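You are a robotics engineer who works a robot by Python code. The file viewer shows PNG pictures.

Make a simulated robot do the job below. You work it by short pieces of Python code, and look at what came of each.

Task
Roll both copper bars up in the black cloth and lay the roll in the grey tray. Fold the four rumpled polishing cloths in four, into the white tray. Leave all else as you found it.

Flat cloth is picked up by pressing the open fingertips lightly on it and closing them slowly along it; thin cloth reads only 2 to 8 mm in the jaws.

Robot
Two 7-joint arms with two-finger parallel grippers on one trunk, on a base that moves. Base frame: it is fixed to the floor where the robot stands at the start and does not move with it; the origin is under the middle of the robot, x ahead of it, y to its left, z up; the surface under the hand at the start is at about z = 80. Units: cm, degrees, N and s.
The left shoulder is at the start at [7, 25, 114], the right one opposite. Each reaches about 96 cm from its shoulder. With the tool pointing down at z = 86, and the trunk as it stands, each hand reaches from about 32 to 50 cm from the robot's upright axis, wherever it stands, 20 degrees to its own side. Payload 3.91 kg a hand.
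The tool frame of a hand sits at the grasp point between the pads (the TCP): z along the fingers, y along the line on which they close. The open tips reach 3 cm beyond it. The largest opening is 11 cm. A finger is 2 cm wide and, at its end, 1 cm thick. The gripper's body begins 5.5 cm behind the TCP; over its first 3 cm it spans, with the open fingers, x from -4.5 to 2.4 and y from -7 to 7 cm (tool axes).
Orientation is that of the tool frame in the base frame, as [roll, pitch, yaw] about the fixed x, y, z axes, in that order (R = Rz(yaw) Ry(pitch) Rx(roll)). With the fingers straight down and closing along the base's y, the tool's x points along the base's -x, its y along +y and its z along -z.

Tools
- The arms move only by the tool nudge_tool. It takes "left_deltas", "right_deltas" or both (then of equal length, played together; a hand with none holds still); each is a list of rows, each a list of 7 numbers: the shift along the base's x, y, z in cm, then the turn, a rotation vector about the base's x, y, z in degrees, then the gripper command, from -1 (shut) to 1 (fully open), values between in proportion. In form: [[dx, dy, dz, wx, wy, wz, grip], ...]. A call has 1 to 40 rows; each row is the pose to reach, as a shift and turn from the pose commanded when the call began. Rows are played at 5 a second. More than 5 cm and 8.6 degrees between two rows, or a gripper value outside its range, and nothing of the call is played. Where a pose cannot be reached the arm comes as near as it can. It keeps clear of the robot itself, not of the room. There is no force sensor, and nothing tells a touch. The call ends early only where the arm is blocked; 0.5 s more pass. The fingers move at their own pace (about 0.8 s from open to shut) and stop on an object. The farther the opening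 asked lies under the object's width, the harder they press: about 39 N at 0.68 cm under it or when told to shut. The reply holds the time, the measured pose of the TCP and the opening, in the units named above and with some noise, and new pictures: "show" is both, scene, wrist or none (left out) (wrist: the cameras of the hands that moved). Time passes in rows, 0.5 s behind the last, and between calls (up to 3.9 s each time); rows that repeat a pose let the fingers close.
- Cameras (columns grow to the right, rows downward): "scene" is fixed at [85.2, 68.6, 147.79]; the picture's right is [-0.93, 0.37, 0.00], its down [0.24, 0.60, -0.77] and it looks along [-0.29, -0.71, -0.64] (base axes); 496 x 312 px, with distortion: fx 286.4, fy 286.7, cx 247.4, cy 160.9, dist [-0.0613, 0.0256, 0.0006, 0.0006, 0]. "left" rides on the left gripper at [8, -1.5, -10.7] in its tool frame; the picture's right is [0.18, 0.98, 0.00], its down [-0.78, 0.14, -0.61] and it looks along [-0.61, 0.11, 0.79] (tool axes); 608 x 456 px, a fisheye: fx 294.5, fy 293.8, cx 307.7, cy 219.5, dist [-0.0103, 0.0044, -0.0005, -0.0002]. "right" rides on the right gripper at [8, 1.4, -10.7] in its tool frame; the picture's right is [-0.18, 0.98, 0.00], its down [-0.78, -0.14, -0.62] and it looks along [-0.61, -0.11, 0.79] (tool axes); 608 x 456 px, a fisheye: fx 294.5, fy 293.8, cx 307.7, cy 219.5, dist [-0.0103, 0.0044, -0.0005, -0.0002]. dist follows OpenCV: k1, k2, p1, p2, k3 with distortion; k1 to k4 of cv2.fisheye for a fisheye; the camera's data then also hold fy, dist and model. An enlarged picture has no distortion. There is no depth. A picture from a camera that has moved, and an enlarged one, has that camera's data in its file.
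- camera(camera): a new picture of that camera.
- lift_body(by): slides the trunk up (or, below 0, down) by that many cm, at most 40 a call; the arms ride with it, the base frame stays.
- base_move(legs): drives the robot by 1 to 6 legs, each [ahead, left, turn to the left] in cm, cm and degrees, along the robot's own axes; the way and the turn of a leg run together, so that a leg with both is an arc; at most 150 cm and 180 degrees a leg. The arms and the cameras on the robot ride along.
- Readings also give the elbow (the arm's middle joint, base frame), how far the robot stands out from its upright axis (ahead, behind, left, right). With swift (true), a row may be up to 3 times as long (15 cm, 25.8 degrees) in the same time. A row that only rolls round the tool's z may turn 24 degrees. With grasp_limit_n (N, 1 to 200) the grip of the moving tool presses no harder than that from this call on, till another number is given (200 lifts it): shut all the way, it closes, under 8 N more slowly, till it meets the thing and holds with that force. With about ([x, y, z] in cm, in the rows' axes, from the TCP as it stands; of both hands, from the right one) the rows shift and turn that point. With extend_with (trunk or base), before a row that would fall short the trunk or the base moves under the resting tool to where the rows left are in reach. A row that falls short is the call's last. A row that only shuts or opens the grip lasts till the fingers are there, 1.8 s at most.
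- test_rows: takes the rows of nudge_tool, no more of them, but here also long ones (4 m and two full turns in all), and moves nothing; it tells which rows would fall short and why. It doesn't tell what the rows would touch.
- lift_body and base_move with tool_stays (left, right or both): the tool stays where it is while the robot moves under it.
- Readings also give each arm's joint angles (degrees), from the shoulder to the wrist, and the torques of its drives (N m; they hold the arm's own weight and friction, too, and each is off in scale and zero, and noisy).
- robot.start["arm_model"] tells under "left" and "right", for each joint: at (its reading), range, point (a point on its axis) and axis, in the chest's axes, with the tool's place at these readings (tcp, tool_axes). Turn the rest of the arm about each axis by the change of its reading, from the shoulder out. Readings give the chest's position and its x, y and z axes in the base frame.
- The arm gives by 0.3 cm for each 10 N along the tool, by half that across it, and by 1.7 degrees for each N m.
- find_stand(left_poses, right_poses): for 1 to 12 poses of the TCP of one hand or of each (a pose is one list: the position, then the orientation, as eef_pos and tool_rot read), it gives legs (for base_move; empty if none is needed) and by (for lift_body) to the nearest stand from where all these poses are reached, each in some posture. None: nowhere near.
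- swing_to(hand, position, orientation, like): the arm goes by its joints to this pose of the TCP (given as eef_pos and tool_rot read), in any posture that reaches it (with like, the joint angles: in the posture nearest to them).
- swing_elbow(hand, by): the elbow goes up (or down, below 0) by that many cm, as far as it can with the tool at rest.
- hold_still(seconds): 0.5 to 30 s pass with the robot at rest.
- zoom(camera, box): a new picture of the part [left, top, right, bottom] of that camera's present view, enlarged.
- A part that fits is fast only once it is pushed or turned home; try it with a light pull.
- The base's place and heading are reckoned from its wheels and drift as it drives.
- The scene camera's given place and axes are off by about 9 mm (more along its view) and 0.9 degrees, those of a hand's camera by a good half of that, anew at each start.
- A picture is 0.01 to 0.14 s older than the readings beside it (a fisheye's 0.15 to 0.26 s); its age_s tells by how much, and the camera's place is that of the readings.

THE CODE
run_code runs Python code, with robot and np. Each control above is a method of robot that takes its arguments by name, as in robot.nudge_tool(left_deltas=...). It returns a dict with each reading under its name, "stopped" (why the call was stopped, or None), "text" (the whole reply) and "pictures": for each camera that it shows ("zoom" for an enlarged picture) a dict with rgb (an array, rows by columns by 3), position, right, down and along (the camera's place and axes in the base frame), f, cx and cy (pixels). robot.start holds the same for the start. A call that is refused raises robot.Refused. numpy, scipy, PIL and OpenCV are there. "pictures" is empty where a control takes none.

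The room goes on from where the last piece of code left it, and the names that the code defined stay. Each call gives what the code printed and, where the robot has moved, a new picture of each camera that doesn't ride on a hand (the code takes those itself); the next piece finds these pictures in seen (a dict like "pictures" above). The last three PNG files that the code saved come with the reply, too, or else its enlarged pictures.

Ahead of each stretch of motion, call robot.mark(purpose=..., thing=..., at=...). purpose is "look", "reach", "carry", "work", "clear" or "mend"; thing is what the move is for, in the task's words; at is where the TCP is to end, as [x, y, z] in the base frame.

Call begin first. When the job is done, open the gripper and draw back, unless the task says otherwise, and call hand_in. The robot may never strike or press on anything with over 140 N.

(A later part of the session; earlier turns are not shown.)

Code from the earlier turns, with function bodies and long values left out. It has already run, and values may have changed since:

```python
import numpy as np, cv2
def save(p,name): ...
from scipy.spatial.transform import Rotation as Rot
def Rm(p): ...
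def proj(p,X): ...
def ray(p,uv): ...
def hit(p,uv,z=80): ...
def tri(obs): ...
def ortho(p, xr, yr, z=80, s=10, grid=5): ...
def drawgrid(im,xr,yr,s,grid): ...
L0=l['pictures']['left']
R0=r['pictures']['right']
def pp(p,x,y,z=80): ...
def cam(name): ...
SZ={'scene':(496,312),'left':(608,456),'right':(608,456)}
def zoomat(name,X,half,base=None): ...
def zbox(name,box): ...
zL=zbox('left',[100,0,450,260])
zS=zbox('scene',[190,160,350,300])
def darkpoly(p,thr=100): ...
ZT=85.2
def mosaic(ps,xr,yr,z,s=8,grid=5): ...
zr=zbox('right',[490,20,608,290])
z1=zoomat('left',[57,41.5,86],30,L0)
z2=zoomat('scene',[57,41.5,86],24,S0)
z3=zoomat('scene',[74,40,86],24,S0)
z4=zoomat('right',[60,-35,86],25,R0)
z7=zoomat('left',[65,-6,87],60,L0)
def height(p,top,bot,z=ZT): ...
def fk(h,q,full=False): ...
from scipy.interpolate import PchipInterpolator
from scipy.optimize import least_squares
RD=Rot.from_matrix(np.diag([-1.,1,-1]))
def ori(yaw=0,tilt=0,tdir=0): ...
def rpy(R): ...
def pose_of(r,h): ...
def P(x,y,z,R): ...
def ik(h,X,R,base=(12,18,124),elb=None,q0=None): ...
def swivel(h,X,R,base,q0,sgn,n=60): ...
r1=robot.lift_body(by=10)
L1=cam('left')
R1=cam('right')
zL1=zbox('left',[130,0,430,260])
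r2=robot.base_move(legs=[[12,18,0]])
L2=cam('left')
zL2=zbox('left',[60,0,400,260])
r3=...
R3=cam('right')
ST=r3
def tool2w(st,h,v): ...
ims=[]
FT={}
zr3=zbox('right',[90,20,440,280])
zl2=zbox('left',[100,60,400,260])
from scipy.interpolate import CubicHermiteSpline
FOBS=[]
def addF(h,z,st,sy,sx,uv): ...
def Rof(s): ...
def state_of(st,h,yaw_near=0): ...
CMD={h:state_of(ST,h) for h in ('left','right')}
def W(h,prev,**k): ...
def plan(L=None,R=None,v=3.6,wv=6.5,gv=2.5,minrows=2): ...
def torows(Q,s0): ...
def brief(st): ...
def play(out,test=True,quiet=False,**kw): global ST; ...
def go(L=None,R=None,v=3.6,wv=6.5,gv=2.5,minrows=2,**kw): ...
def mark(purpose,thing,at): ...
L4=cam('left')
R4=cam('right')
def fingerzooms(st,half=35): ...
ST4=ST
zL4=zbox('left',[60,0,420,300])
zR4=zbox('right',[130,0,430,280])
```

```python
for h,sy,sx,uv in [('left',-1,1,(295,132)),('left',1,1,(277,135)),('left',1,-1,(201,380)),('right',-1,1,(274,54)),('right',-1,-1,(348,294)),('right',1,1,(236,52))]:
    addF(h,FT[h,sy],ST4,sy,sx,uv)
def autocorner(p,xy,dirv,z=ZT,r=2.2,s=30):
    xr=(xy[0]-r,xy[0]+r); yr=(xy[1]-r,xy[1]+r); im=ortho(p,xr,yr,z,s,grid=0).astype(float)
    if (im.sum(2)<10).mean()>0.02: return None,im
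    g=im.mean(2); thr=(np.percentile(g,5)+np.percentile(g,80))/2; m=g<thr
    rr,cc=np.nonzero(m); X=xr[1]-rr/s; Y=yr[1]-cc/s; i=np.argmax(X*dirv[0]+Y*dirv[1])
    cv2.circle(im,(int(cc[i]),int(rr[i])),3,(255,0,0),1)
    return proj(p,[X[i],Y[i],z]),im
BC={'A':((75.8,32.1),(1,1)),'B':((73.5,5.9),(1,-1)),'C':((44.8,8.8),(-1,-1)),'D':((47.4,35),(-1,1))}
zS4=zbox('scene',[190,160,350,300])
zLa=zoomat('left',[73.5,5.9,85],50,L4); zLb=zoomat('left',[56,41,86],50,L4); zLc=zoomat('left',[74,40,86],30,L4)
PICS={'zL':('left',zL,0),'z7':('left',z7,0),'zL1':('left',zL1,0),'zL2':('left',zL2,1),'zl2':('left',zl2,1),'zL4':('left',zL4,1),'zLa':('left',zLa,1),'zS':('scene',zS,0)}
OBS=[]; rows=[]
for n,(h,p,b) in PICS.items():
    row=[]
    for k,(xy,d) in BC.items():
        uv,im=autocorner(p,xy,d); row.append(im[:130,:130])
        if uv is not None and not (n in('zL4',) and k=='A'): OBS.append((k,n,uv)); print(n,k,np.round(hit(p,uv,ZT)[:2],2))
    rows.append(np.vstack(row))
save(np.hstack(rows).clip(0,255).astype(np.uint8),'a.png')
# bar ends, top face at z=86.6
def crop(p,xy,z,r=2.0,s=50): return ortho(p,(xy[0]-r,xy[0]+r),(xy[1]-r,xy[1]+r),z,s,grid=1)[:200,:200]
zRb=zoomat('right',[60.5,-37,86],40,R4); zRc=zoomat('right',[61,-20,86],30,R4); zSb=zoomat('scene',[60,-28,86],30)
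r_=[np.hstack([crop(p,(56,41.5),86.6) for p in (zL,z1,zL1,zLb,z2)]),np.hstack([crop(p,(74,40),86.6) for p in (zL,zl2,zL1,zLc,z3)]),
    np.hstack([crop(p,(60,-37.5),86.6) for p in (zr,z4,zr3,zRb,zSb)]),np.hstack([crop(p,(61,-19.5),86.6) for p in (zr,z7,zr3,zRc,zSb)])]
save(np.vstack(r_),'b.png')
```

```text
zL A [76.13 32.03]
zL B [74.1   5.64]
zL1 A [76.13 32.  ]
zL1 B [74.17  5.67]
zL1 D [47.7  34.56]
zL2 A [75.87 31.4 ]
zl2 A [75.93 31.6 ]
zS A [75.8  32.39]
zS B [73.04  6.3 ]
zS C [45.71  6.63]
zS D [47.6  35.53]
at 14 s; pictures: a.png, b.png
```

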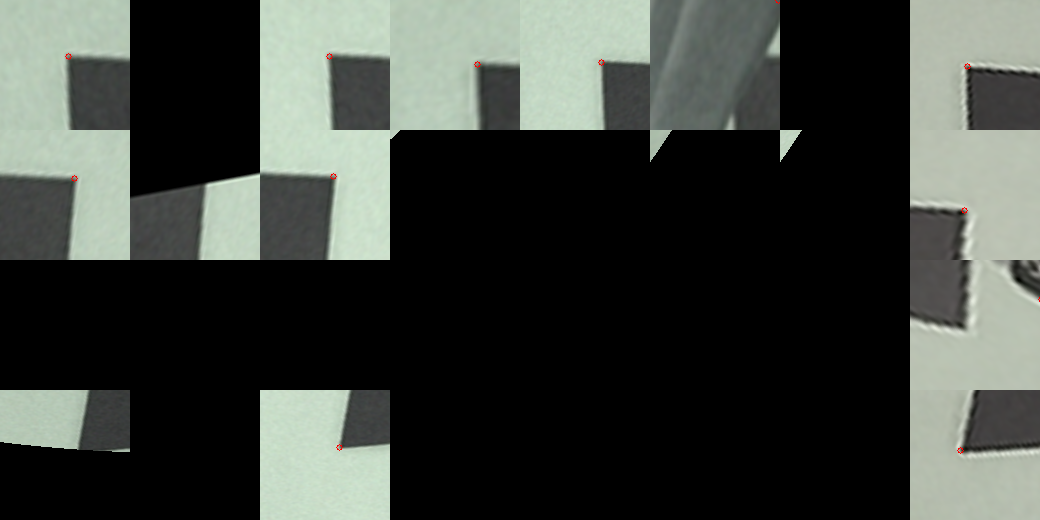

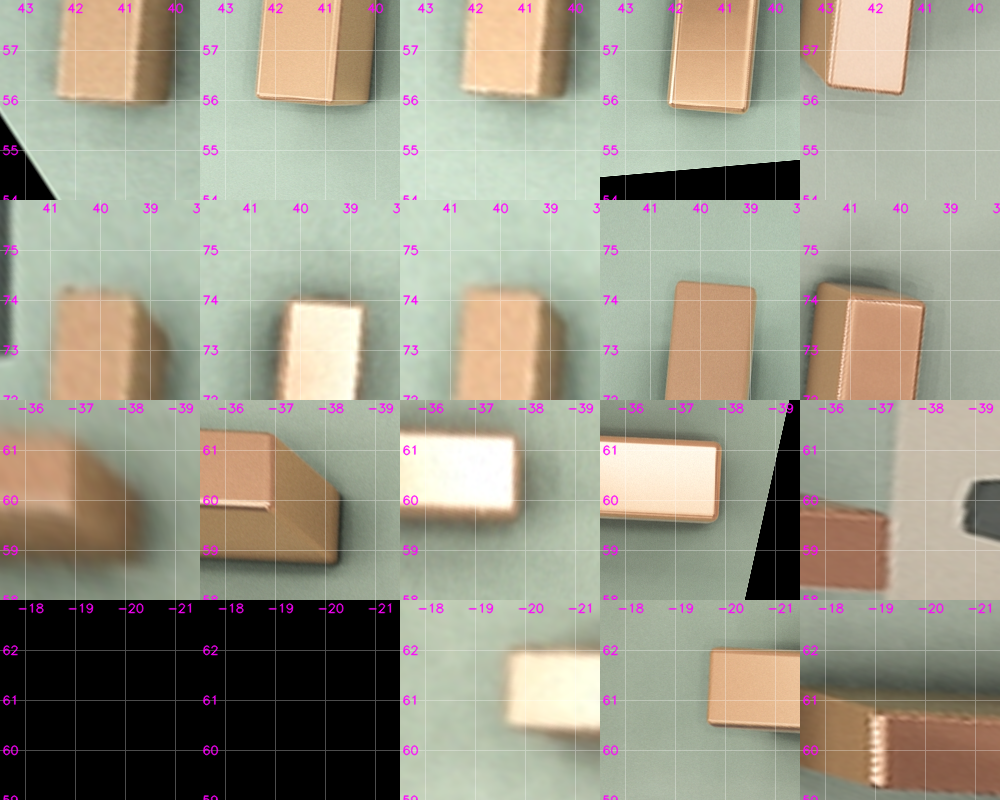

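```python
_proj0=proj
def proj(p,X):
    if p.get('model') in('fisheye','radial'): return _proj0(p,X)
    X=np.asarray(X,float); sh=X.shape[:-1]; c=(X.reshape(-1,3)-p['position'])@Rm(p).T
    zz=np.maximum(c[:,2],1e-3); u=np.stack([p['f']*c[:,0]/zz+p['cx'],p['f']*c[:,1]/zz+p['cy']],-1); u[c[:,2]<0.5]=-1e4
    return u.reshape(sh+(2,))
OBS=[o for o in OBS if o[0]!='C']
PICS.update({'z1':('left',z1,0),'zLb':('left',zLb,1),'z2':('scene',z2,0),'zLc':('left',zLc,1),'z3':('scene',z3,0),'z4':('right',z4,0),'zr3':('right',zr3,1),'zRb':('right',zRb,1),'zRc':('right',zRc,1),'zSb':('scene',zSb,0),'zS4':('scene',zS4,0)})
for k,n in (('B','zLa'),('B','zL4'),('D','zL4'),('D','zL'),('C','z7'),('C','zS4'),('B','zL2')):
    uv,im=autocorner(PICS[n][1],*BC[k])
    if uv is not None: OBS.append((k,n,uv)); print(n,k,np.round(hit(PICS[n][1],uv,ZT)[:2],2))
for k,n,xy in [('b1n','z1',(56.03,41.6)),('b1n','zL1',(56.13,41.5)),('b1n','zLb',(55.83,41.33)),('b1n','z2',(56.18,42.2)),('b1f','zL',(74.2,40.1)),('b1f','zl2',(73.97,39.55)),('b1f','zL1',(74.27,40.05)),('b1f','zLc',(74.32,39.7)),('b1f','z3',(74.0,40.25)),
  ('b2r','z4',(60.57,-36.9)),('b2r','zr3',(60.45,-37.75)),('b2r','zRb',(60.37,-37.8)),('b2r','zSb',(58.95,-37.15)),('b2l','zr3',(61.2,-19.5)),('b2l','zRc',(61.28,-19.62)),('b2l','zSb',(60.0,-18.95))]:
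    OBS.append((k,n,proj(PICS[n][1],[*xy,86.6])))
# nominal mounts from the readings
MOUNT={}
for h,pairs in (('left',[(robot.start,L0),(r1,L1),(r2,L2),(ST4,L4)]),('right',[(robot.start,R0),(r1,R1),(r3,R3),(ST4,R4)])):
    ts=[];Rs=[]
    for st,p in pairs:
        X,R=pose_of(st,h); ts.append(R.inv().apply(p['position']-X)); Rs.append((R.inv()*Rot.from_matrix(Rm(p).T)).as_quat())
    MOUNT[h]=(np.mean(ts,0),Rot.from_quat(Rs).mean()); print(h,np.round(ts,2),MOUNT[h][1].as_matrix().T.round(3))
def corr(p,c):
    q=dict(p); Rw=Rm(p).T; q['position']=p['position']+Rw@c[:3]; M=Rw@Rot.from_rotvec(np.radians(c[3:6])).as_matrix(); q['right'],q['down'],q['along']=M.T; return q
PT0={'A':(75.8,32),'B':(73.8,5.8),'C':(44.8,8.8),'D':(47.5,35),'b1n':(56,41.5),'b1f':(74,40),'b2r':(60.4,-37.6),'b2l':(61.2,-19.5)}
PH={k:(0.1 if len(k)==1 else 1.5) for k in PT0}
def unpack(x):
    C={'left':x[:6],'right':x[6:12],'scene':x[12:18]}; zt=x[18]; bs=x[19:22]; fg=x[22:25]
    pts={k:np.array([*x[25+2*i:27+2*i],zt+PH[k]]) for i,k in enumerate(PT0)}
    return C,zt,bs,fg,pts
def resid(x,show=False):
    C,zt,bs,fg,pts=unpack(x); e=[]
    for k,n,uv in OBS:
        h,p,b=PICS[n]; q=corr(p,C[h]); X=pts[k].copy()
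        if h!='scene' and b==0: X=X+np.array([bs[0]-np.radians(bs[2])*X[1],bs[1]+np.radians(bs[2])*X[0],0])
        d=np.cross(X-q['position'],ray(q,uv)[0]); e+=list(d/(0.15 if h!='scene' else 0.1))
        if show: print(k,n,np.round(np.linalg.norm(d),2),end='; ')
    for h,p,w,sy,sx,uv in FOBS:
        t,Rc=MOUNT[h]; pn=dict(p); pn['position']=t; pn['right'],pn['down'],pn['along']=Rc.as_matrix().T
        q=corr(pn,C[h]); X=np.array([sx*(1+fg[0]),sy*(w/2+fg[1]),3+fg[2]]); d=np.cross(X-q['position'],ray(q,uv)[0]); e+=list(d/0.04)
        if show: print(h,np.round(np.linalg.norm(d),2),end='; ')
    for h in C: s=(0.5,0.55) if h=='scene' else (0.3,0.3); e+=list(C[h][:3]/s[0])+list(C[h][3:]/s[1])
    e+=[bs[0]/.4,bs[1]/.4,bs[2]/.3,fg[0]/.1,fg[1]/.2,fg[2]/.05]
    for a,b in (('b1n','b1f'),('b2r','b2l')): e.append((np.linalg.norm(pts[a]-pts[b])-18)/0.3)
    return np.array(e)
x0=np.r_[np.zeros(18),85.2,np.zeros(6),np.array(list(PT0.values())).ravel()]
sol=least_squares(resid,x0); resid(sol.x,True); CAL,zt,bs,fg,PTS=unpack(sol.x)
sd=np.sqrt(np.diag(np.linalg.inv(sol.jac.T@sol.jac)))
print(); print({h:np.round(c,2) for h,c in CAL.items()},'\nzt',zt,sd[18],'bs',bs,'fg',fg); print({k:np.round(v,2) for k,v in PTS.items()})
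```

```text
zLa B [74.1  4.7]
zL4 B [74.06  4.77]
zL D [47.53 34.63]
z7 C [45.5   8.24]
zS4 C [43.61  7.73]
zL2 B [73.87  5.17]
left [[  8.03  -1.49 -10.77]
 [  8.01  -1.52 -10.78]
 [  8.03  -1.48 -10.78]
 [  8.02  -1.48 -10.76]] [[ 0.177  0.984 -0.001]
 [-0.775  0.139 -0.616]
 [-0.606  0.11   0.788]]
right [[  8.03   1.33 -10.71]
 [  8.01   1.33 -10.72]
 [  8.11   1.43 -10.71]
 [  8.1    1.47 -10.72]] [[-0.179  0.984 -0.001]
 [-0.775 -0.141 -0.616]
 [-0.606 -0.11   0.788]]
A zL 0.07; B zL 0.09; A zL1 0.07; B zL1 0.06; D zL1 0.13; A zL2 0.14; A zl2 0.09; A zS 0.11; B zS 0.1; D zS 0.17; B zLa 0.11; B zL4 0.08; D zL 0.19; C z7 0.71; C zS4 0.41; B zL2 0.06; b1n z1 0.08; b1n zL1 0.08; b1n zLb 0.13; b1n z2 0.11; b1f zL 0.02; b1f zl2 0.1; b1f zL1 0.05; b1f zLc 0.13; b1f z3 0.04; b2r z4 0.18; b2r zr3 0.1; b2r zRb 0.2; b2r zSb 0.11; b2l zr3 0.1; b2l zRc 0.04; b2l zSb 0.04; left 0.03; left 0.01; left 0.02; left 0.02; right 0.01; right 0.01; right 0.01; right 0.03; left 0.01; left 0.0; left 0.03; right 0.03; right 0.01; right 0.01; 
{'left': array([ 0.27, -0.23,  0.77,  0.27,  0.08,  0.17]), 'right': array([ 0.24,  0.3 ,  0.45,  0.05, -0.09, -0.21]), 'scene': array([ 1.03, -0.5 ,  0.7 , -0.55, -1.15, -0.14])} 
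zt 84.62984334700819 0.14657600439341997 bs [ 0.30101354 -0.02641768  0.31626146] fg [-0.02135512  0.12002366 -0.02615529]
{'A': array([75.91, 31.99, 84.73]), 'B': array([73.72,  5.92, 84.73]), 'C': array([44.88,  7.89, 84.73]), 'D': array([47.74, 34.81, 84.73]), 'b1n': array([56.14, 41.61, 86.13]), 'b1f': array([74.05, 39.94, 86.13]), 'b2r': array([ 60.46, -37.14,  86.13]), 'b2l': array([ 61.2 , -18.91,  86.13])}
at 14 s; pictures: none, as the robot has not moved
```

```python
OBS=[o for o in OBS if o[0]!='C']; OBS.append(('C','zS',proj(zS,[44.55,8.9,85])))
sol=least_squares(resid,x0); resid(sol.x,True); CAL,zt,bs,fg,PTS=unpack(sol.x)
print(); print({h:np.round(c,2) for h,c in CAL.items()},'\nzt',zt,'bs',bs,'fg',fg); print({k:np.round(v,2) for k,v in PTS.items()})
ZT=round(float(zt),2)
def cam(name): return corr(robot.camera(camera=name)['pictures'][name],CAL[name])
def zbox(name,box): return corr(robot.zoom(camera=name,box=[float(b) for b in box])['pictures']['zoom'],CAL[name])
def zoomat(name,X,half,base=None):
    p=base or cam(name); u=proj(p,X); W_,H=SZ[name]
    hw=half; hh=half*(312/496 if name=='scene' else 1)
    cx=np.clip(u[0],hw,W_-hw); cy=np.clip(u[1],hh,H-hh)
    return zbox(name,[round(v) for v in (cx-hw,cy-hh,cx+hw,cy+hh)])
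for n,z,XY in (('zLb',zLb,(55.83,41.33)),('zLc',zLc,(74.32,39.7))): print(n,hit(corr(z,CAL['left']),proj(z,[*XY,86.6]),ZT+1.5))
for n,z,XY in (('zRb',zRb,(60.37,-37.8)),('zRc',zRc,(61.28,-19.62))): print(n,hit(corr(z,CAL['right']),proj(z,[*XY,86.6]),ZT+1.5))
save(np.hstack([ortho(corr(zS,CAL['scene']),(40,80),(0,45),ZT,s=14),ortho(corr(zL4,CAL['left']),(40,80),(0,45),ZT,s=14)]),'a.png')
```

```text
A zL 0.1; B zL 0.06; A zL1 0.05; B zL1 0.05; D zL1 0.09; A zL2 0.14; A zl2 0.06; A zS 0.09; B zS 0.05; D zS 0.03; B zLa 0.02; B zL4 0.06; D zL 0.01; B zL2 0.14; b1n z1 0.03; b1n zL1 0.06; b1n zLb 0.09; b1n z2 0.03; b1f zL 0.07; b1f zl2 0.01; b1f zL1 0.05; b1f zLc 0.05; b1f z3 0.03; b2r z4 0.16; b2r zr3 0.04; b2r zRb 0.12; b2r zSb 0.01; b2l zr3 0.08; b2l zRc 0.05; b2l zSb 0.03; C zS 0.0; left 0.03; left 0.01; left 0.02; left 0.02; right 0.01; right 0.02; right 0.01; right 0.03; left 0.01; left 0.01; left 0.03; right 0.03; right 0.01; right 0.01; 
{'left': array([ 0.27, -0.26,  0.75,  0.14,  0.09,  0.14]), 'right': array([ 0.23,  0.3 ,  0.41,  0.06, -0.08, -0.19]), 'scene': array([ 0.2 , -0.16,  0.43, -0.12, -0.63, -0.81])} 
zt 84.9550276022725 bs [ 0.21867732 -0.07136845  0.20451005] fg [-0.01913831  0.12781948 -0.02613527]
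{'A': array([75.86, 32.11, 85.06]), 'B': array([73.68,  6.2 , 85.06]), 'C': array([45.27,  8.37, 85.06]), 'D': array([47.72, 34.77, 85.06]), 'b1n': array([56.11, 41.58, 86.46]), 'b1f': array([73.97, 39.99, 86.46]), 'b2r': array([ 60.4 , -37.22,  86.46]), 'b2l': array([ 61.14, -19.12,  86.46])}
zLb [56.03729361 41.63261119 86.46      ]
zLc [73.93033279 40.03537348 86.46      ]
zRb [ 60.3082899 -37.3016126  86.46     ]
zRc [ 61.18347405 -19.13973135  86.46      ]
at 14 s; pictures: a.png
```

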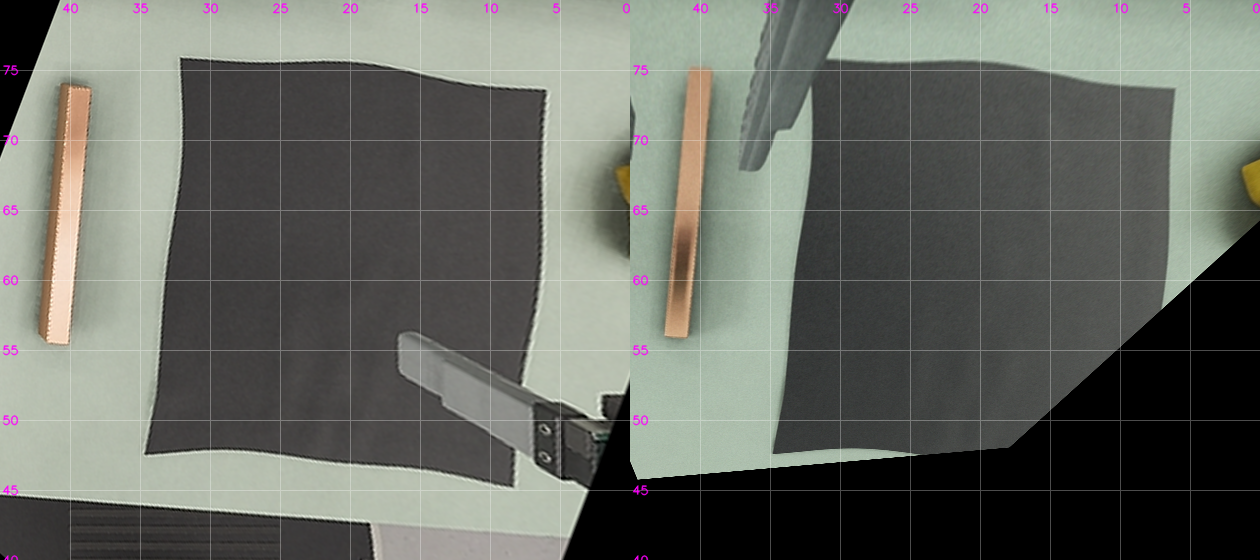

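```python
ZG=ZT+3
mark('reach','copper bars',[64.98,40.83,ZG+0.4])
go(L=[dict(p=[64.98,40.83,ZG+0.4],yaw=-5.1,w=3.6)],R=[dict(p=[60.75,-28.22,ZG+0.4],yaw=87.2,w=3.6)],v=3)
go(L=[dict(w=0)],R=[dict(w=0)],gv=1.5,grasp_limit_n=30,test=False)
print(ST['left_joint torques'],ST['right_joint torques'])
save(np.hstack([cam('left')['rgb'],cam('right')['rgb']]),'a.png')
```

```text
rows 4
L at [64.85, 40.99, 88.43, -5.3, 0.09, -0.11, 3.6] err [-0.13, 0.16, 0.07, -0.2, 0.09, -0.11] q [66, 50, -85, 108, 71, -82, 54] elb [44, 72, 113]
R at [60.8, -28.22, 88.32, 87.2, -0.2, 0.01, 3.56] err [0.05, 0.0, -0.04, 0.0, -0.2, 0.01] q [52, 74, -70, 107, 76, -77, -55] elb [29, -46, 117]
t 15.2 stopped None chest z 123.73
rows 4
L at [64.88, 40.97, 88.4, -5.3, 0.02, 0.2, 1.56] err [-0.1, 0.14, 0.04, -0.2, 0.02, 0.2] q [66, 50, -85, 108, 71, -83, 54] elb [44, 72, 113]
R at [60.78, -28.23, 88.4, 87.2, -0.1, 0.0, 1.56] err [0.03, -0.01, 0.04, 0.0, -0.1, 0.0] q [52, 74, -70, 107, 76, -77, -55] elb [29, -46, 117]
t 17.0 stopped None chest z 123.72
[18.6, 2.95, 10.5, 2.58, -0.13, -0.11, 0.12] [11.55, 14.06, 9.86, 2.39, -0.25, -0.08, 0.57]
at 17 s; pictures: scene, a.png
```

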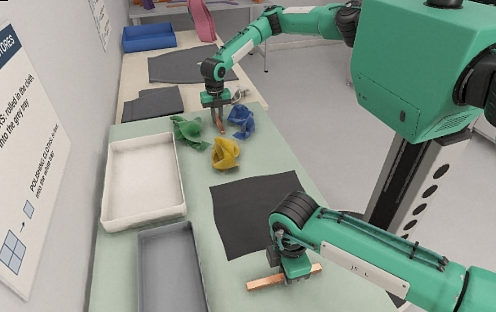

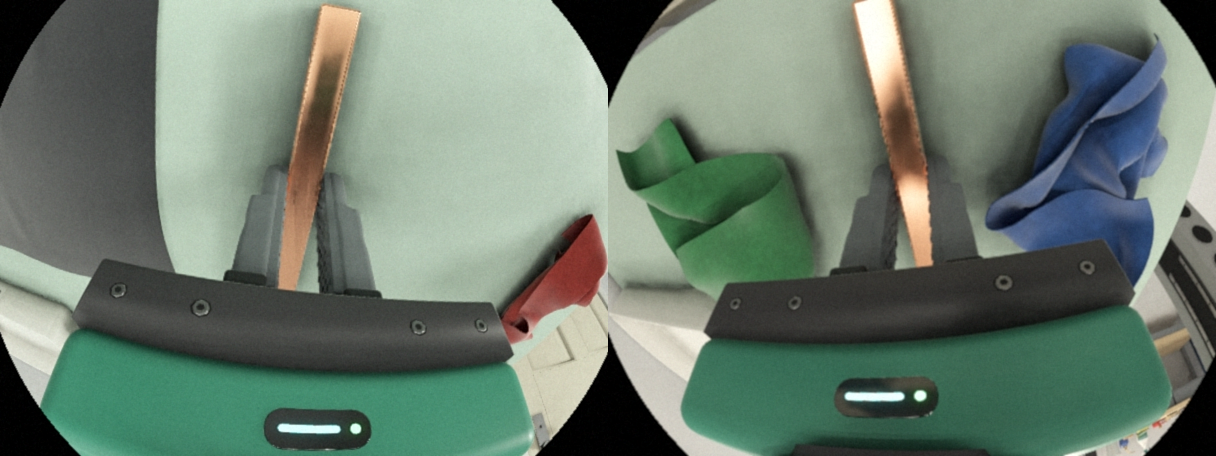

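```python
a_=np.radians(-5.1); U=np.array([np.cos(a_),np.sin(a_),0]); V=np.array([-np.sin(a_),np.cos(a_),0]); Zv=np.array([0,0,1.])
PC=np.array([66.6,19.3,0])
def cf(u,v,z): return PC+u*U+v*V+z*Zv
p1=cf(1.62,0,ZG+0.55)
mark('carry','copper bars',p1)
go(L=[dict(z=ZG+3.5,dy=-1,dyaw=-8),dict(p=[66.8,27,ZG+5],yaw=-62),dict(p=cf(1.62,0.2,ZG+2.5),yaw=-95.1),dict(p=p1,v=1.2)],
   R=[dict(z=ZG+5),dict(p=[61,-22,ZG+11],yaw=86),dict(p=[63,-9,ZG+11],yaw=84.9),dict(p=[63.3,-7,ZG+11])],wv=7.5)
print(ST['left_joint torques'])
Lc=cam('left');Rc=cam('right')
save(np.hstack([Lc['rgb'],Rc['rgb']]),'a.png')
z=zoomat('scene',p1-3*Zv,50); save(cv2.resize(z['rgb'],None,fx=2,fy=2,interpolation=cv2.INTER_CUBIC),'b.png')
```

```text
rows 18
L at [68.11, 19.25, 88.55, -94.9, 0.21, 0.08, 1.56] err [-0.1, 0.09, 0.04, 0.2, 0.21, 0.08] q [74, 20, -93, 93, 74, -82, -21] elb [56, 54, 113]
R at [63.35, -7.03, 98.94, 85.2, -0.11, -0.09, 1.56] err [0.05, -0.03, -0.02, 0.3, -0.11, -0.09] q [65, 52, -68, 116, 77, -98, -25] elb [43, -38, 113]
t 21.2 stopped None chest z 123.76
[23.84, -1.84, 12.38, 1.74, -0.12, 0.06, 0.01]
at 21 s; pictures: scene, a.png, b.png
```

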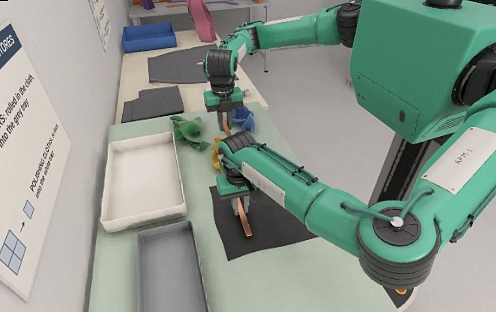

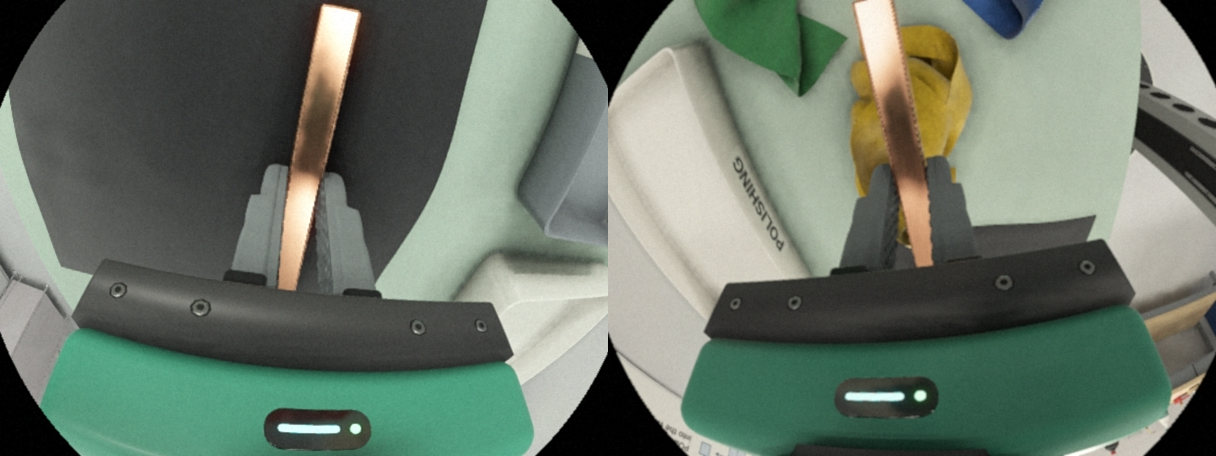

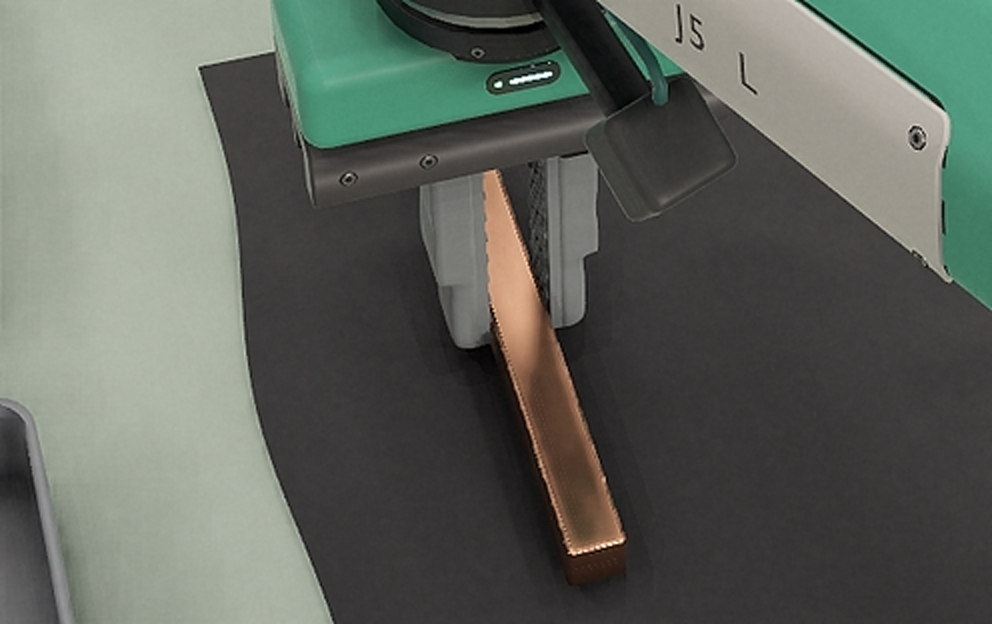

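```python
mark('clear','first copper bar',[73,38,ZG+6])
go(L=[dict(w=3.2)],test=False,quiet=True)
p2=cf(-1.62,0,ZG+0.55)
mark('carry','second copper bar',p2)
go(L=[dict(z=ZG+3.5),dict(p=[70.5,28,ZG+6]),dict(p=[73,37,ZG+6],w=3.6),dict(p=[73,38,ZG+6])],
   R=[dict(p=[63.4,-5,ZG+11]),dict(p=[64,6,ZG+10]),dict(p=cf(-1.62,-2,ZG+5)),dict(p=cf(-1.62,0,ZG+2.3),v=2)])
Lc=cam('left');Rc=cam('right')
zr_=zbox('right',[150,0,430,280]); zl_=zbox('left',[140,60,440,300])
save(np.hstack([ortho(zr_,(58,78),(3,33),ZT+1.7,s=22,grid=2),ortho(zl_,(58,78),(8,38),ZT+1.7,s=22,grid=2)]),'a.png')
save(np.hstack([zr_['rgb'],zl_['rgb']]),'b.png')
```

```text
rows 11
L at [72.91, 38.08, 94.03, -95.0, -0.0, 0.0, 3.56] err [-0.09, 0.08, 0.07, 0.1, -0.0, 0.0] q [78, 41, -89, 96, 80, -84, -40] elb [50, 67, 118]
R at [64.98, 19.41, 90.25, 85.1, 0.1, -0.01, 1.56] err [-0.01, -0.03, -0.01, 0.2, 0.1, -0.01] q [64, 15, -79, 95, 65, -96, -9] elb [54, -16, 107]
t 25.7 stopped None chest z 123.76
at 26 s; pictures: scene, a.png, b.png
```

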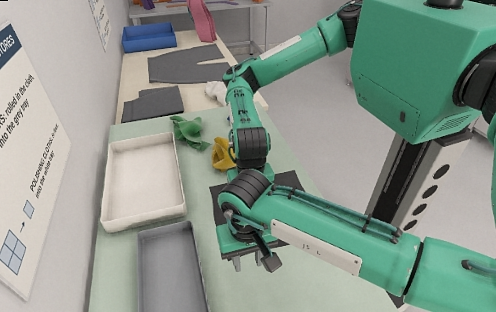

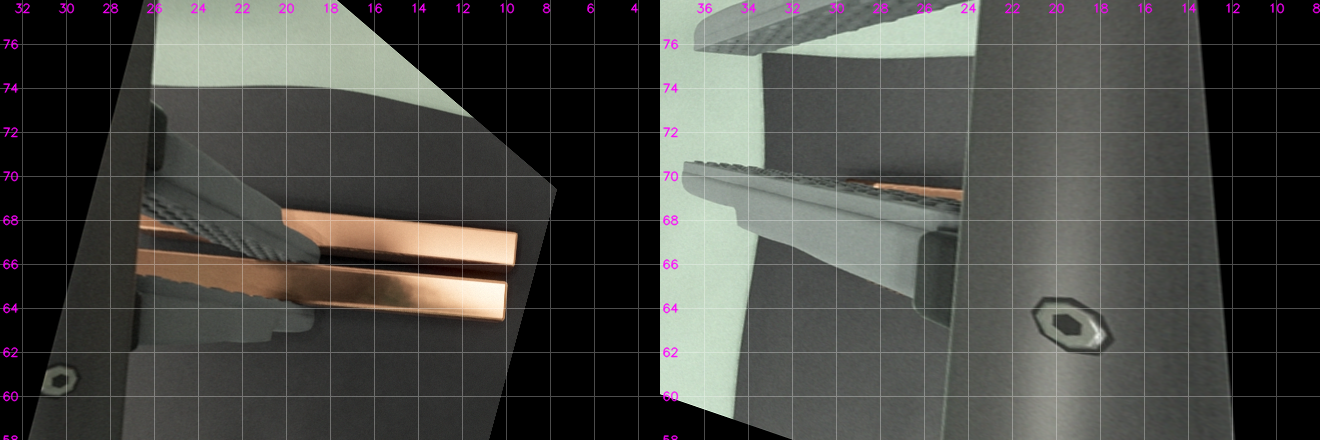

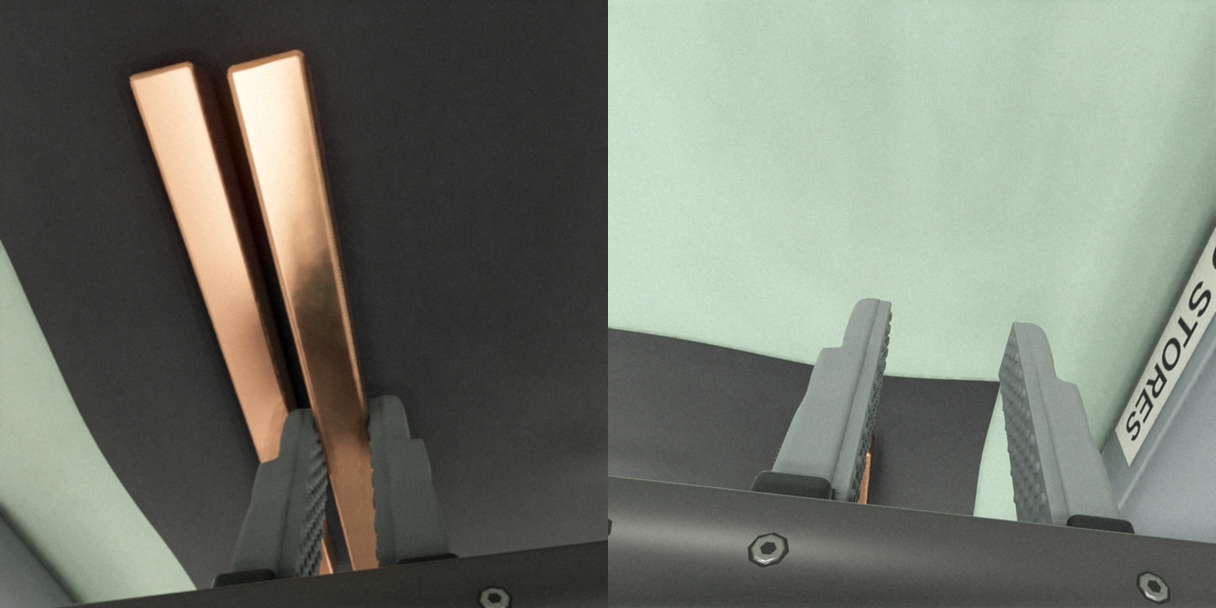

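```python
p2=cf(-1.9,-0.45,ZG+0.55)
go(R=[dict(p=cf(-1.9,-0.45,ZG+1.7),v=1),dict(p=p2,v=1)],quiet=True)
go(R=[dict(w=2.0)],test=False,quiet=True)
mark('work','copper bars',cf(-0.35,-0.45,ZG+0.7))
go(R=[dict(z=ZG+2.3,v=1.5),dict(p=cf(-0.35,-0.45,ZG+2.5),w=6.0,n=3),dict(z=ZG+0.7,v=1.2)],quiet=True)
go(R=[dict(w=2.6)],gv=0.7,grasp_limit_n=15,test=False)
zr_=zbox('right',[150,0,430,280]); save(np.hstack([zr_['rgb'],cv2.resize(zoomat('scene',cf(0,0,ZT),50)['rgb'],(967,608))]),'a.png')
```

```text
rows 7
L at [72.89, 38.11, 94.01, -95.0, -0.01, -0.1, 3.56] err [-0.11, 0.11, 0.05, 0.1, -0.01, -0.1] q [78, 41, -89, 96, 80, -84, -40] elb [50, 67, 118]
R at [66.19, 18.87, 88.68, 85.1, 0.19, -0.12, 3.2] err [-0.02, -0.01, 0.02, 0.2, 0.19, -0.12] q [63, 15, -79, 93, 64, -94, -11] elb [54, -16, 106]
t 36.4 stopped None chest z 123.76
at 36 s; pictures: scene, a.png
```

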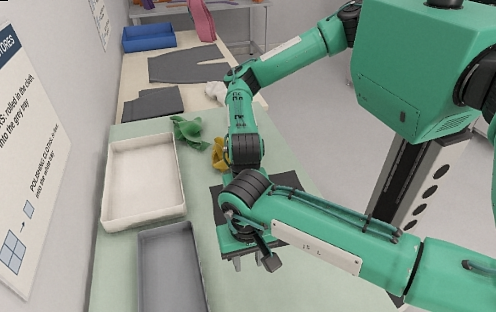

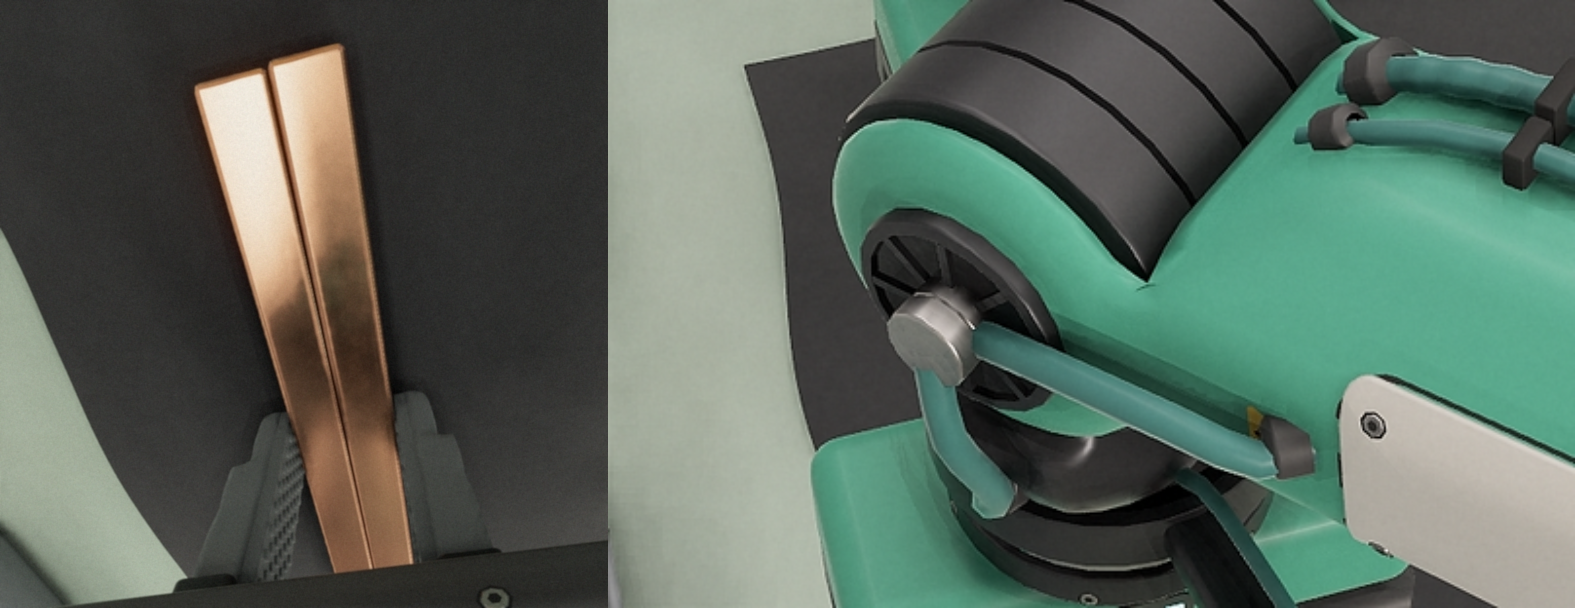

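```python
sb=cam('scene')
zz=[zoomat('scene',X,22,sb) for X in ([64,-5,87],[73,-20,87],[74,-31,87])]
save(np.vstack([cv2.resize(z['rgb'],None,fx=2,fy=2,interpolation=cv2.INTER_CUBIC) for z in zz[:2]]),'a.png')
# edge of the black cloth, as a curve
p=corr(zS,CAL['scene'])
zb=zoomat('scene',[74.5,12,85],22,sb)
im=ortho(zb,(72,77),(6.5,19),ZT,s=80,grid=0).astype(float).mean(2)
thr=(im[:20].mean()+im[-20:].mean())/2
e=np.array([np.clip((im[:,c]-im[-20:,c].mean())/(im[:20,c].mean()-im[-20:,c].mean()),0,1).sum() for c in range(im.shape[1])])
from scipy.ndimage import gaussian_filter1d as gf
d=gf(e,10,order=1)
can=np.full((400,1000,3),255,np.uint8)
for c in range(len(d)): cv2.circle(can,(c,int(np.clip(200-d[c]*800,0,399))),1,(0,0,0),-1)
save(np.vstack([can,np.dstack([im]*3).astype(np.uint8)]),'b.png')
```

```text
code22:10: RuntimeWarning: invalid value encountered in divide
  e=np.array([np.clip((im[:,c]-im[-20:,c].mean())/(im[:20,c].mean()-im[-20:,c].mean()),0,1).sum() for c in range(im.shape[1])])
Traceback (most recent call last):
  File "code22", line 14, in <module>
    for c in range(len(d)): cv2.circle(can,(c,int(np.clip(200-d[c]*800,0,399))),1,(0,0,0),-1)
                                              ~~~^^^^^^^^^^^^^^^^^^^^^^^^^^^^^
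ValueError: cannot convert float NaN to integer
at 36 s; pictures: a.png
```

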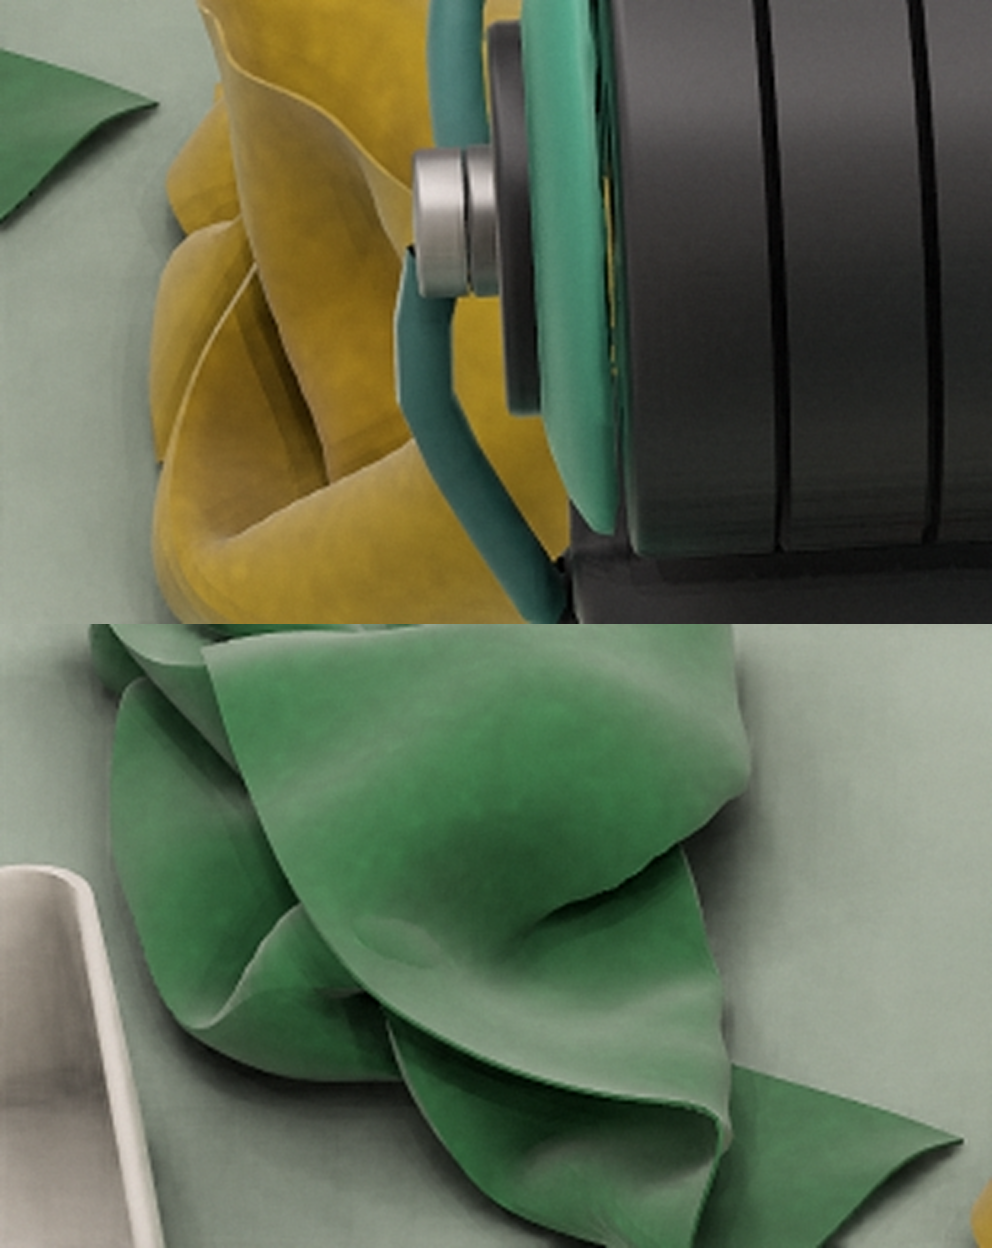

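```python
mark('carry','copper bars',cf(-2.15,-0.45,ZG+0.7))
go(R=[dict(w=0,n=1)],gv=10,grasp_limit_n=30,test=False,quiet=True)
go(R=[dict(p=cf(-0.6,-0.45,ZG+1.4),v=1),dict(p=cf(-1.9,-0.45,ZG+1.4),v=1),dict(p=cf(-2.15,-0.45,ZG+0.7),v=0.8)],quiet=True)
go(R=[dict(w=4.6)],test=False,quiet=True)
mark('reach','black cloth',[71.5,10.5,ZG+3])
go(L=[dict(y=37),dict(p=[73.3,31,ZG+5]),dict(p=[73.4,27.0,ZG+3],w=3.2)],R=[dict(z=ZG+3.5),dict(p=[68,13,ZG+4.5]),dict(p=[71.4,10.5,ZG+3],w=3.2)])
zr_=zbox('right',[130,0,450,280]); zl_=zbox('left',[140,0,460,300])
save(np.hstack([ortho(zl_,(58,80),(14,38),ZT+0.1,s=26,grid=2),ortho(zr_,(58,80),(0,24),ZT+0.1,s=26,grid=2)]),'a.png')
save(np.hstack([zl_['rgb'],zr_['rgb']]),'b.png')
print(ST['left_joint torques'],ST['right_joint torques'])
```

```text
rows 6
L at [73.3, 27.11, 91.04, -95.1, -0.2, 0.02, 3.2] err [-0.1, 0.11, 0.08, 0.0, -0.2, 0.02] q [76, 27, -91, 89, 78, -83, -32] elb [54, 59, 115]
R at [71.38, 10.46, 90.96, 84.8, 0.09, -0.11, 3.16] err [-0.02, -0.04, 0.0, -0.1, 0.09, -0.11] q [66, 24, -76, 91, 67, -94, -21] elb [53, -22, 109]
t 66.6 stopped None chest z 123.77
[23.38, 0.45, 10.65, 0.91, -0.05, -0.02, 0.09] [23.66, 3.32, 10.63, 3.7, -0.18, 0.12, 0.52]
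at 67 s; pictures: scene, a.png, b.png
```

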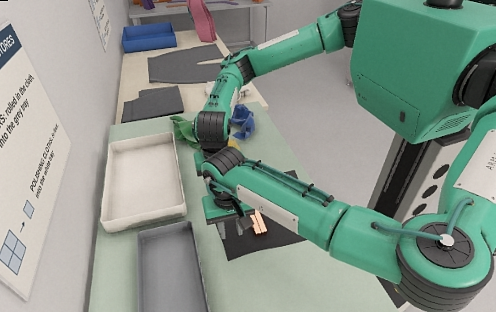

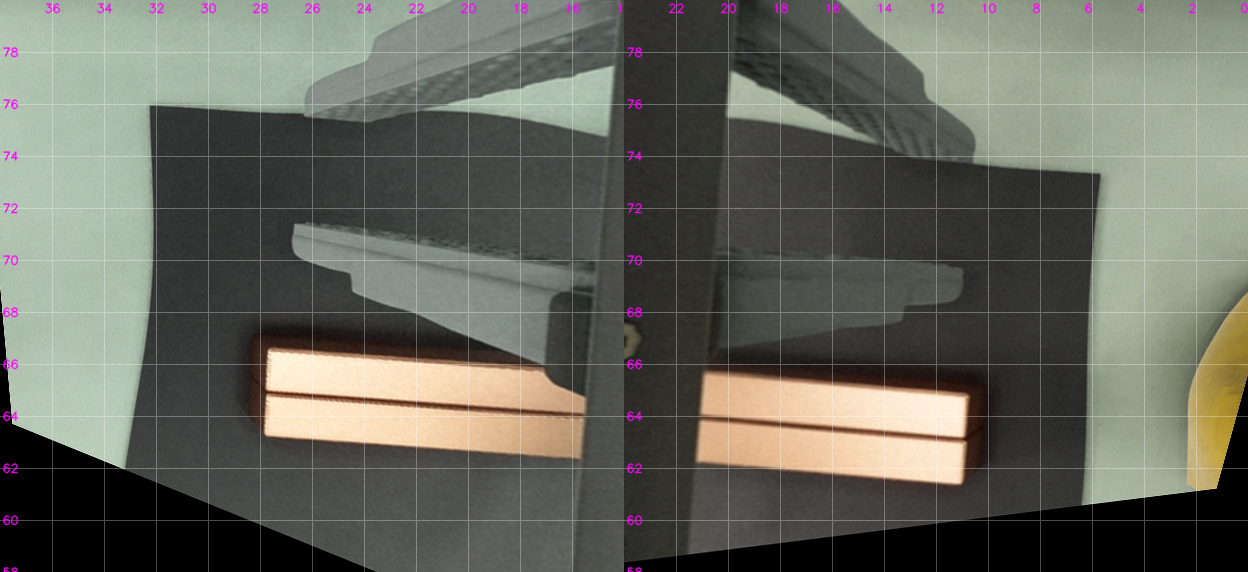

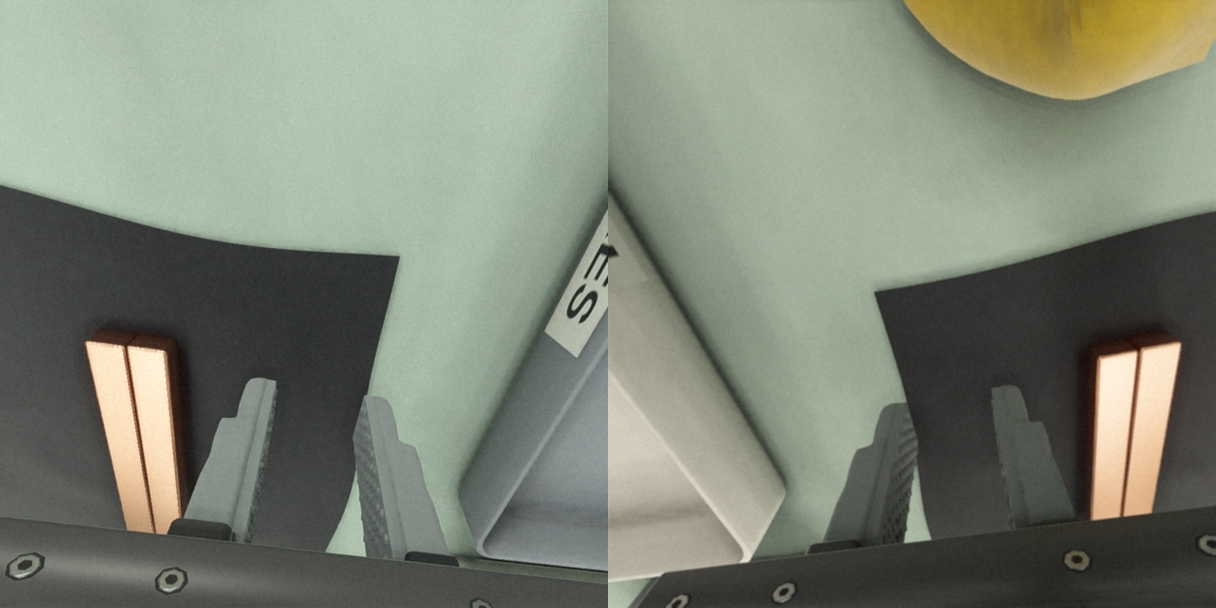

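```python
def jac_force(st,h,tau0):
    q=np.array(st[h+'_joint angles']); J=np.zeros((3,7)); x0,_=fk(h,q)
    for i in range(7):
        d=q.copy(); d[i]+=0.1; J[:,i]=(fk(h,d)[0]-x0)/100/np.radians(0.1)
    return np.linalg.lstsq(J.T,np.array(st[h+'_joint torques'])-tau0,rcond=None)[0]
S_=ST
go(L=[dict(z=ZG+0.7,v=1.5),dict(z=ZG-0.1,v=0.5)],R=[dict(z=ZG+0.7,v=1.5),dict(z=ZG-0.1,v=0.5)])
for h in ('left','right'): print(h,ST[h+'_joint torques'],np.round(jac_force(ST,h,np.array(S_[h+'_joint torques'])),1))
def tipviews(half=70,hands=('left','right')):
    out=[]
    for h in hands: out.append(zoomat(h,tool2w(ST,h,[0,0,2.5]),half)['rgb'])
    return np.hstack(out)
def bright(im,g=0.6): return (255*(im/255.)**g).astype(np.uint8)
save(bright(tipviews()),'a.png')
```

```text
rows 5
L at [73.3, 27.1, 87.92, -95.1, -0.2, 0.02, 3.2] err [-0.1, 0.1, 0.06, 0.0, -0.2, 0.02] q [74, 26, -92, 87, 76, -81, -33] elb [54, 58, 114]
R at [71.42, 10.54, 88.2, 84.8, 0.1, -0.01, 3.16] err [0.02, 0.04, 0.34, -0.1, 0.1, -0.01] q [64, 23, -77, 90, 65, -91, -22] elb [53, -22, 107]
t 67.9 stopped None chest z 123.78
left [23.02, -0.53, 10.81, 1.24, -0.06, 0.12, 0.03] [ 0.1 -1.6 -0.6]
right [19.37, 3.47, 7.43, 2.33, -0.21, -0.1, 0.46] [ 0.3  0.6 -8.7]
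at 68 s; pictures: scene, a.png
```

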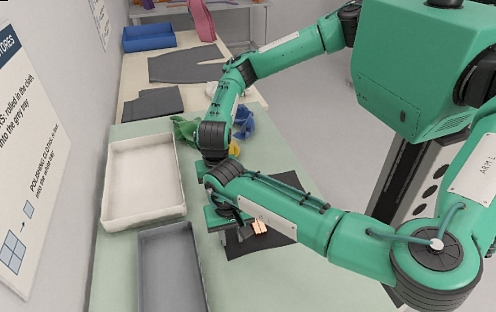

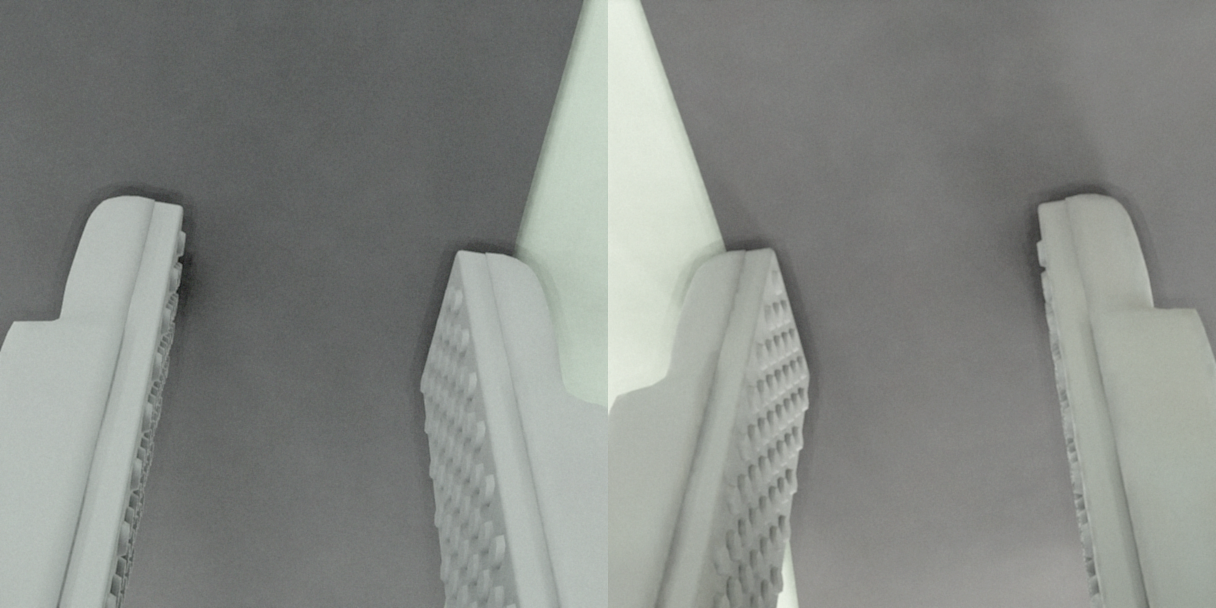

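```python
go(L=[dict(dz=-0.3)],R=[dict(dz=0.15)],test=False)
for h in ('left','right'): print(h,np.round(jac_force(ST,h,np.array(S_[h+'_joint torques'])),1))
```

```text
rows 2
L at [73.3, 27.09, 87.85, -95.1, 0.0, -0.0, 3.16] err [-0.1, 0.09, 0.29, 0.0, 0.0, -0.0] q [74, 26, -92, 87, 76, -81, -33] elb [54, 58, 114]
R at [71.4, 10.53, 88.21, 84.8, 0.1, -0.01, 3.16] err [0.0, 0.03, 0.2, -0.1, 0.1, -0.01] q [64, 23, -77, 90, 66, -91, -22] elb [53, -22, 107]
t 68.5 stopped None chest z 123.77
left [-0.1 -1.3 -6.5]
right [-1.9 -1.1 -3.5]
at 69 s; pictures: scene
```

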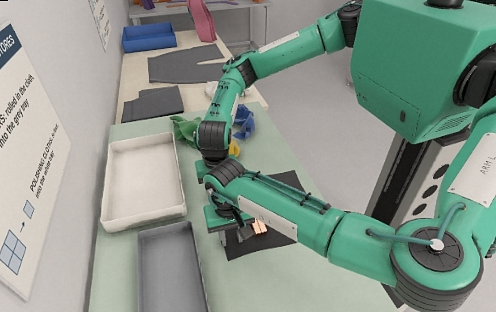

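```python
def pinch(sh,step=0.45,force=30,extra=2,**kw):
    """sh: hand -> shift of the TCP while closing"""
    n=max(2,int(min(CMD[h][6] for h in sh)/step)); out={}
    for h,d in sh.items():
        s0=CMD[h]; Q=[s0.copy()]
        for i in range(1,n+1):
            s=s0.copy(); s[:3]+=np.array(d)*i/n; s[6]=s0[6]*(1-i/n); Q.append(s)
        Q+= [Q[-1].copy() for _ in range(extra)]; out[h]=np.array(Q)
    return play(out,test=False,grasp_limit_n=force,**kw)
mark('work','black cloth',[71.9,27.1,ZG])
pinch({'left':-1.4*U+0.05*Zv,'right':-1.4*U})
save(bright(tipviews()),'a.png')
save(bright(cv2.resize(zoomat('scene',[71,22,86],45)['rgb'],None,fx=2,fy=2,interpolation=cv2.INTER_CUBIC)),'b.png')
```

```text
rows 9
L at [71.98, 27.24, 87.88, -95.0, -0.1, 0.01, 0.0] err [-0.03, 0.12, 0.27, 0.1, -0.1, 0.01] q [74, 28, -92, 90, 75, -81, -31] elb [54, 59, 114]
R at [70.15, 10.7, 88.23, 85.0, 0.03, 0.3, 0.2] err [0.14, 0.08, 0.22, 0.1, 0.03, 0.3] q [63, 24, -77, 92, 65, -91, -20] elb [52, -22, 107]
t 70.4 stopped None chest z 123.76
at 70 s; pictures: scene, a.png, b.png
```

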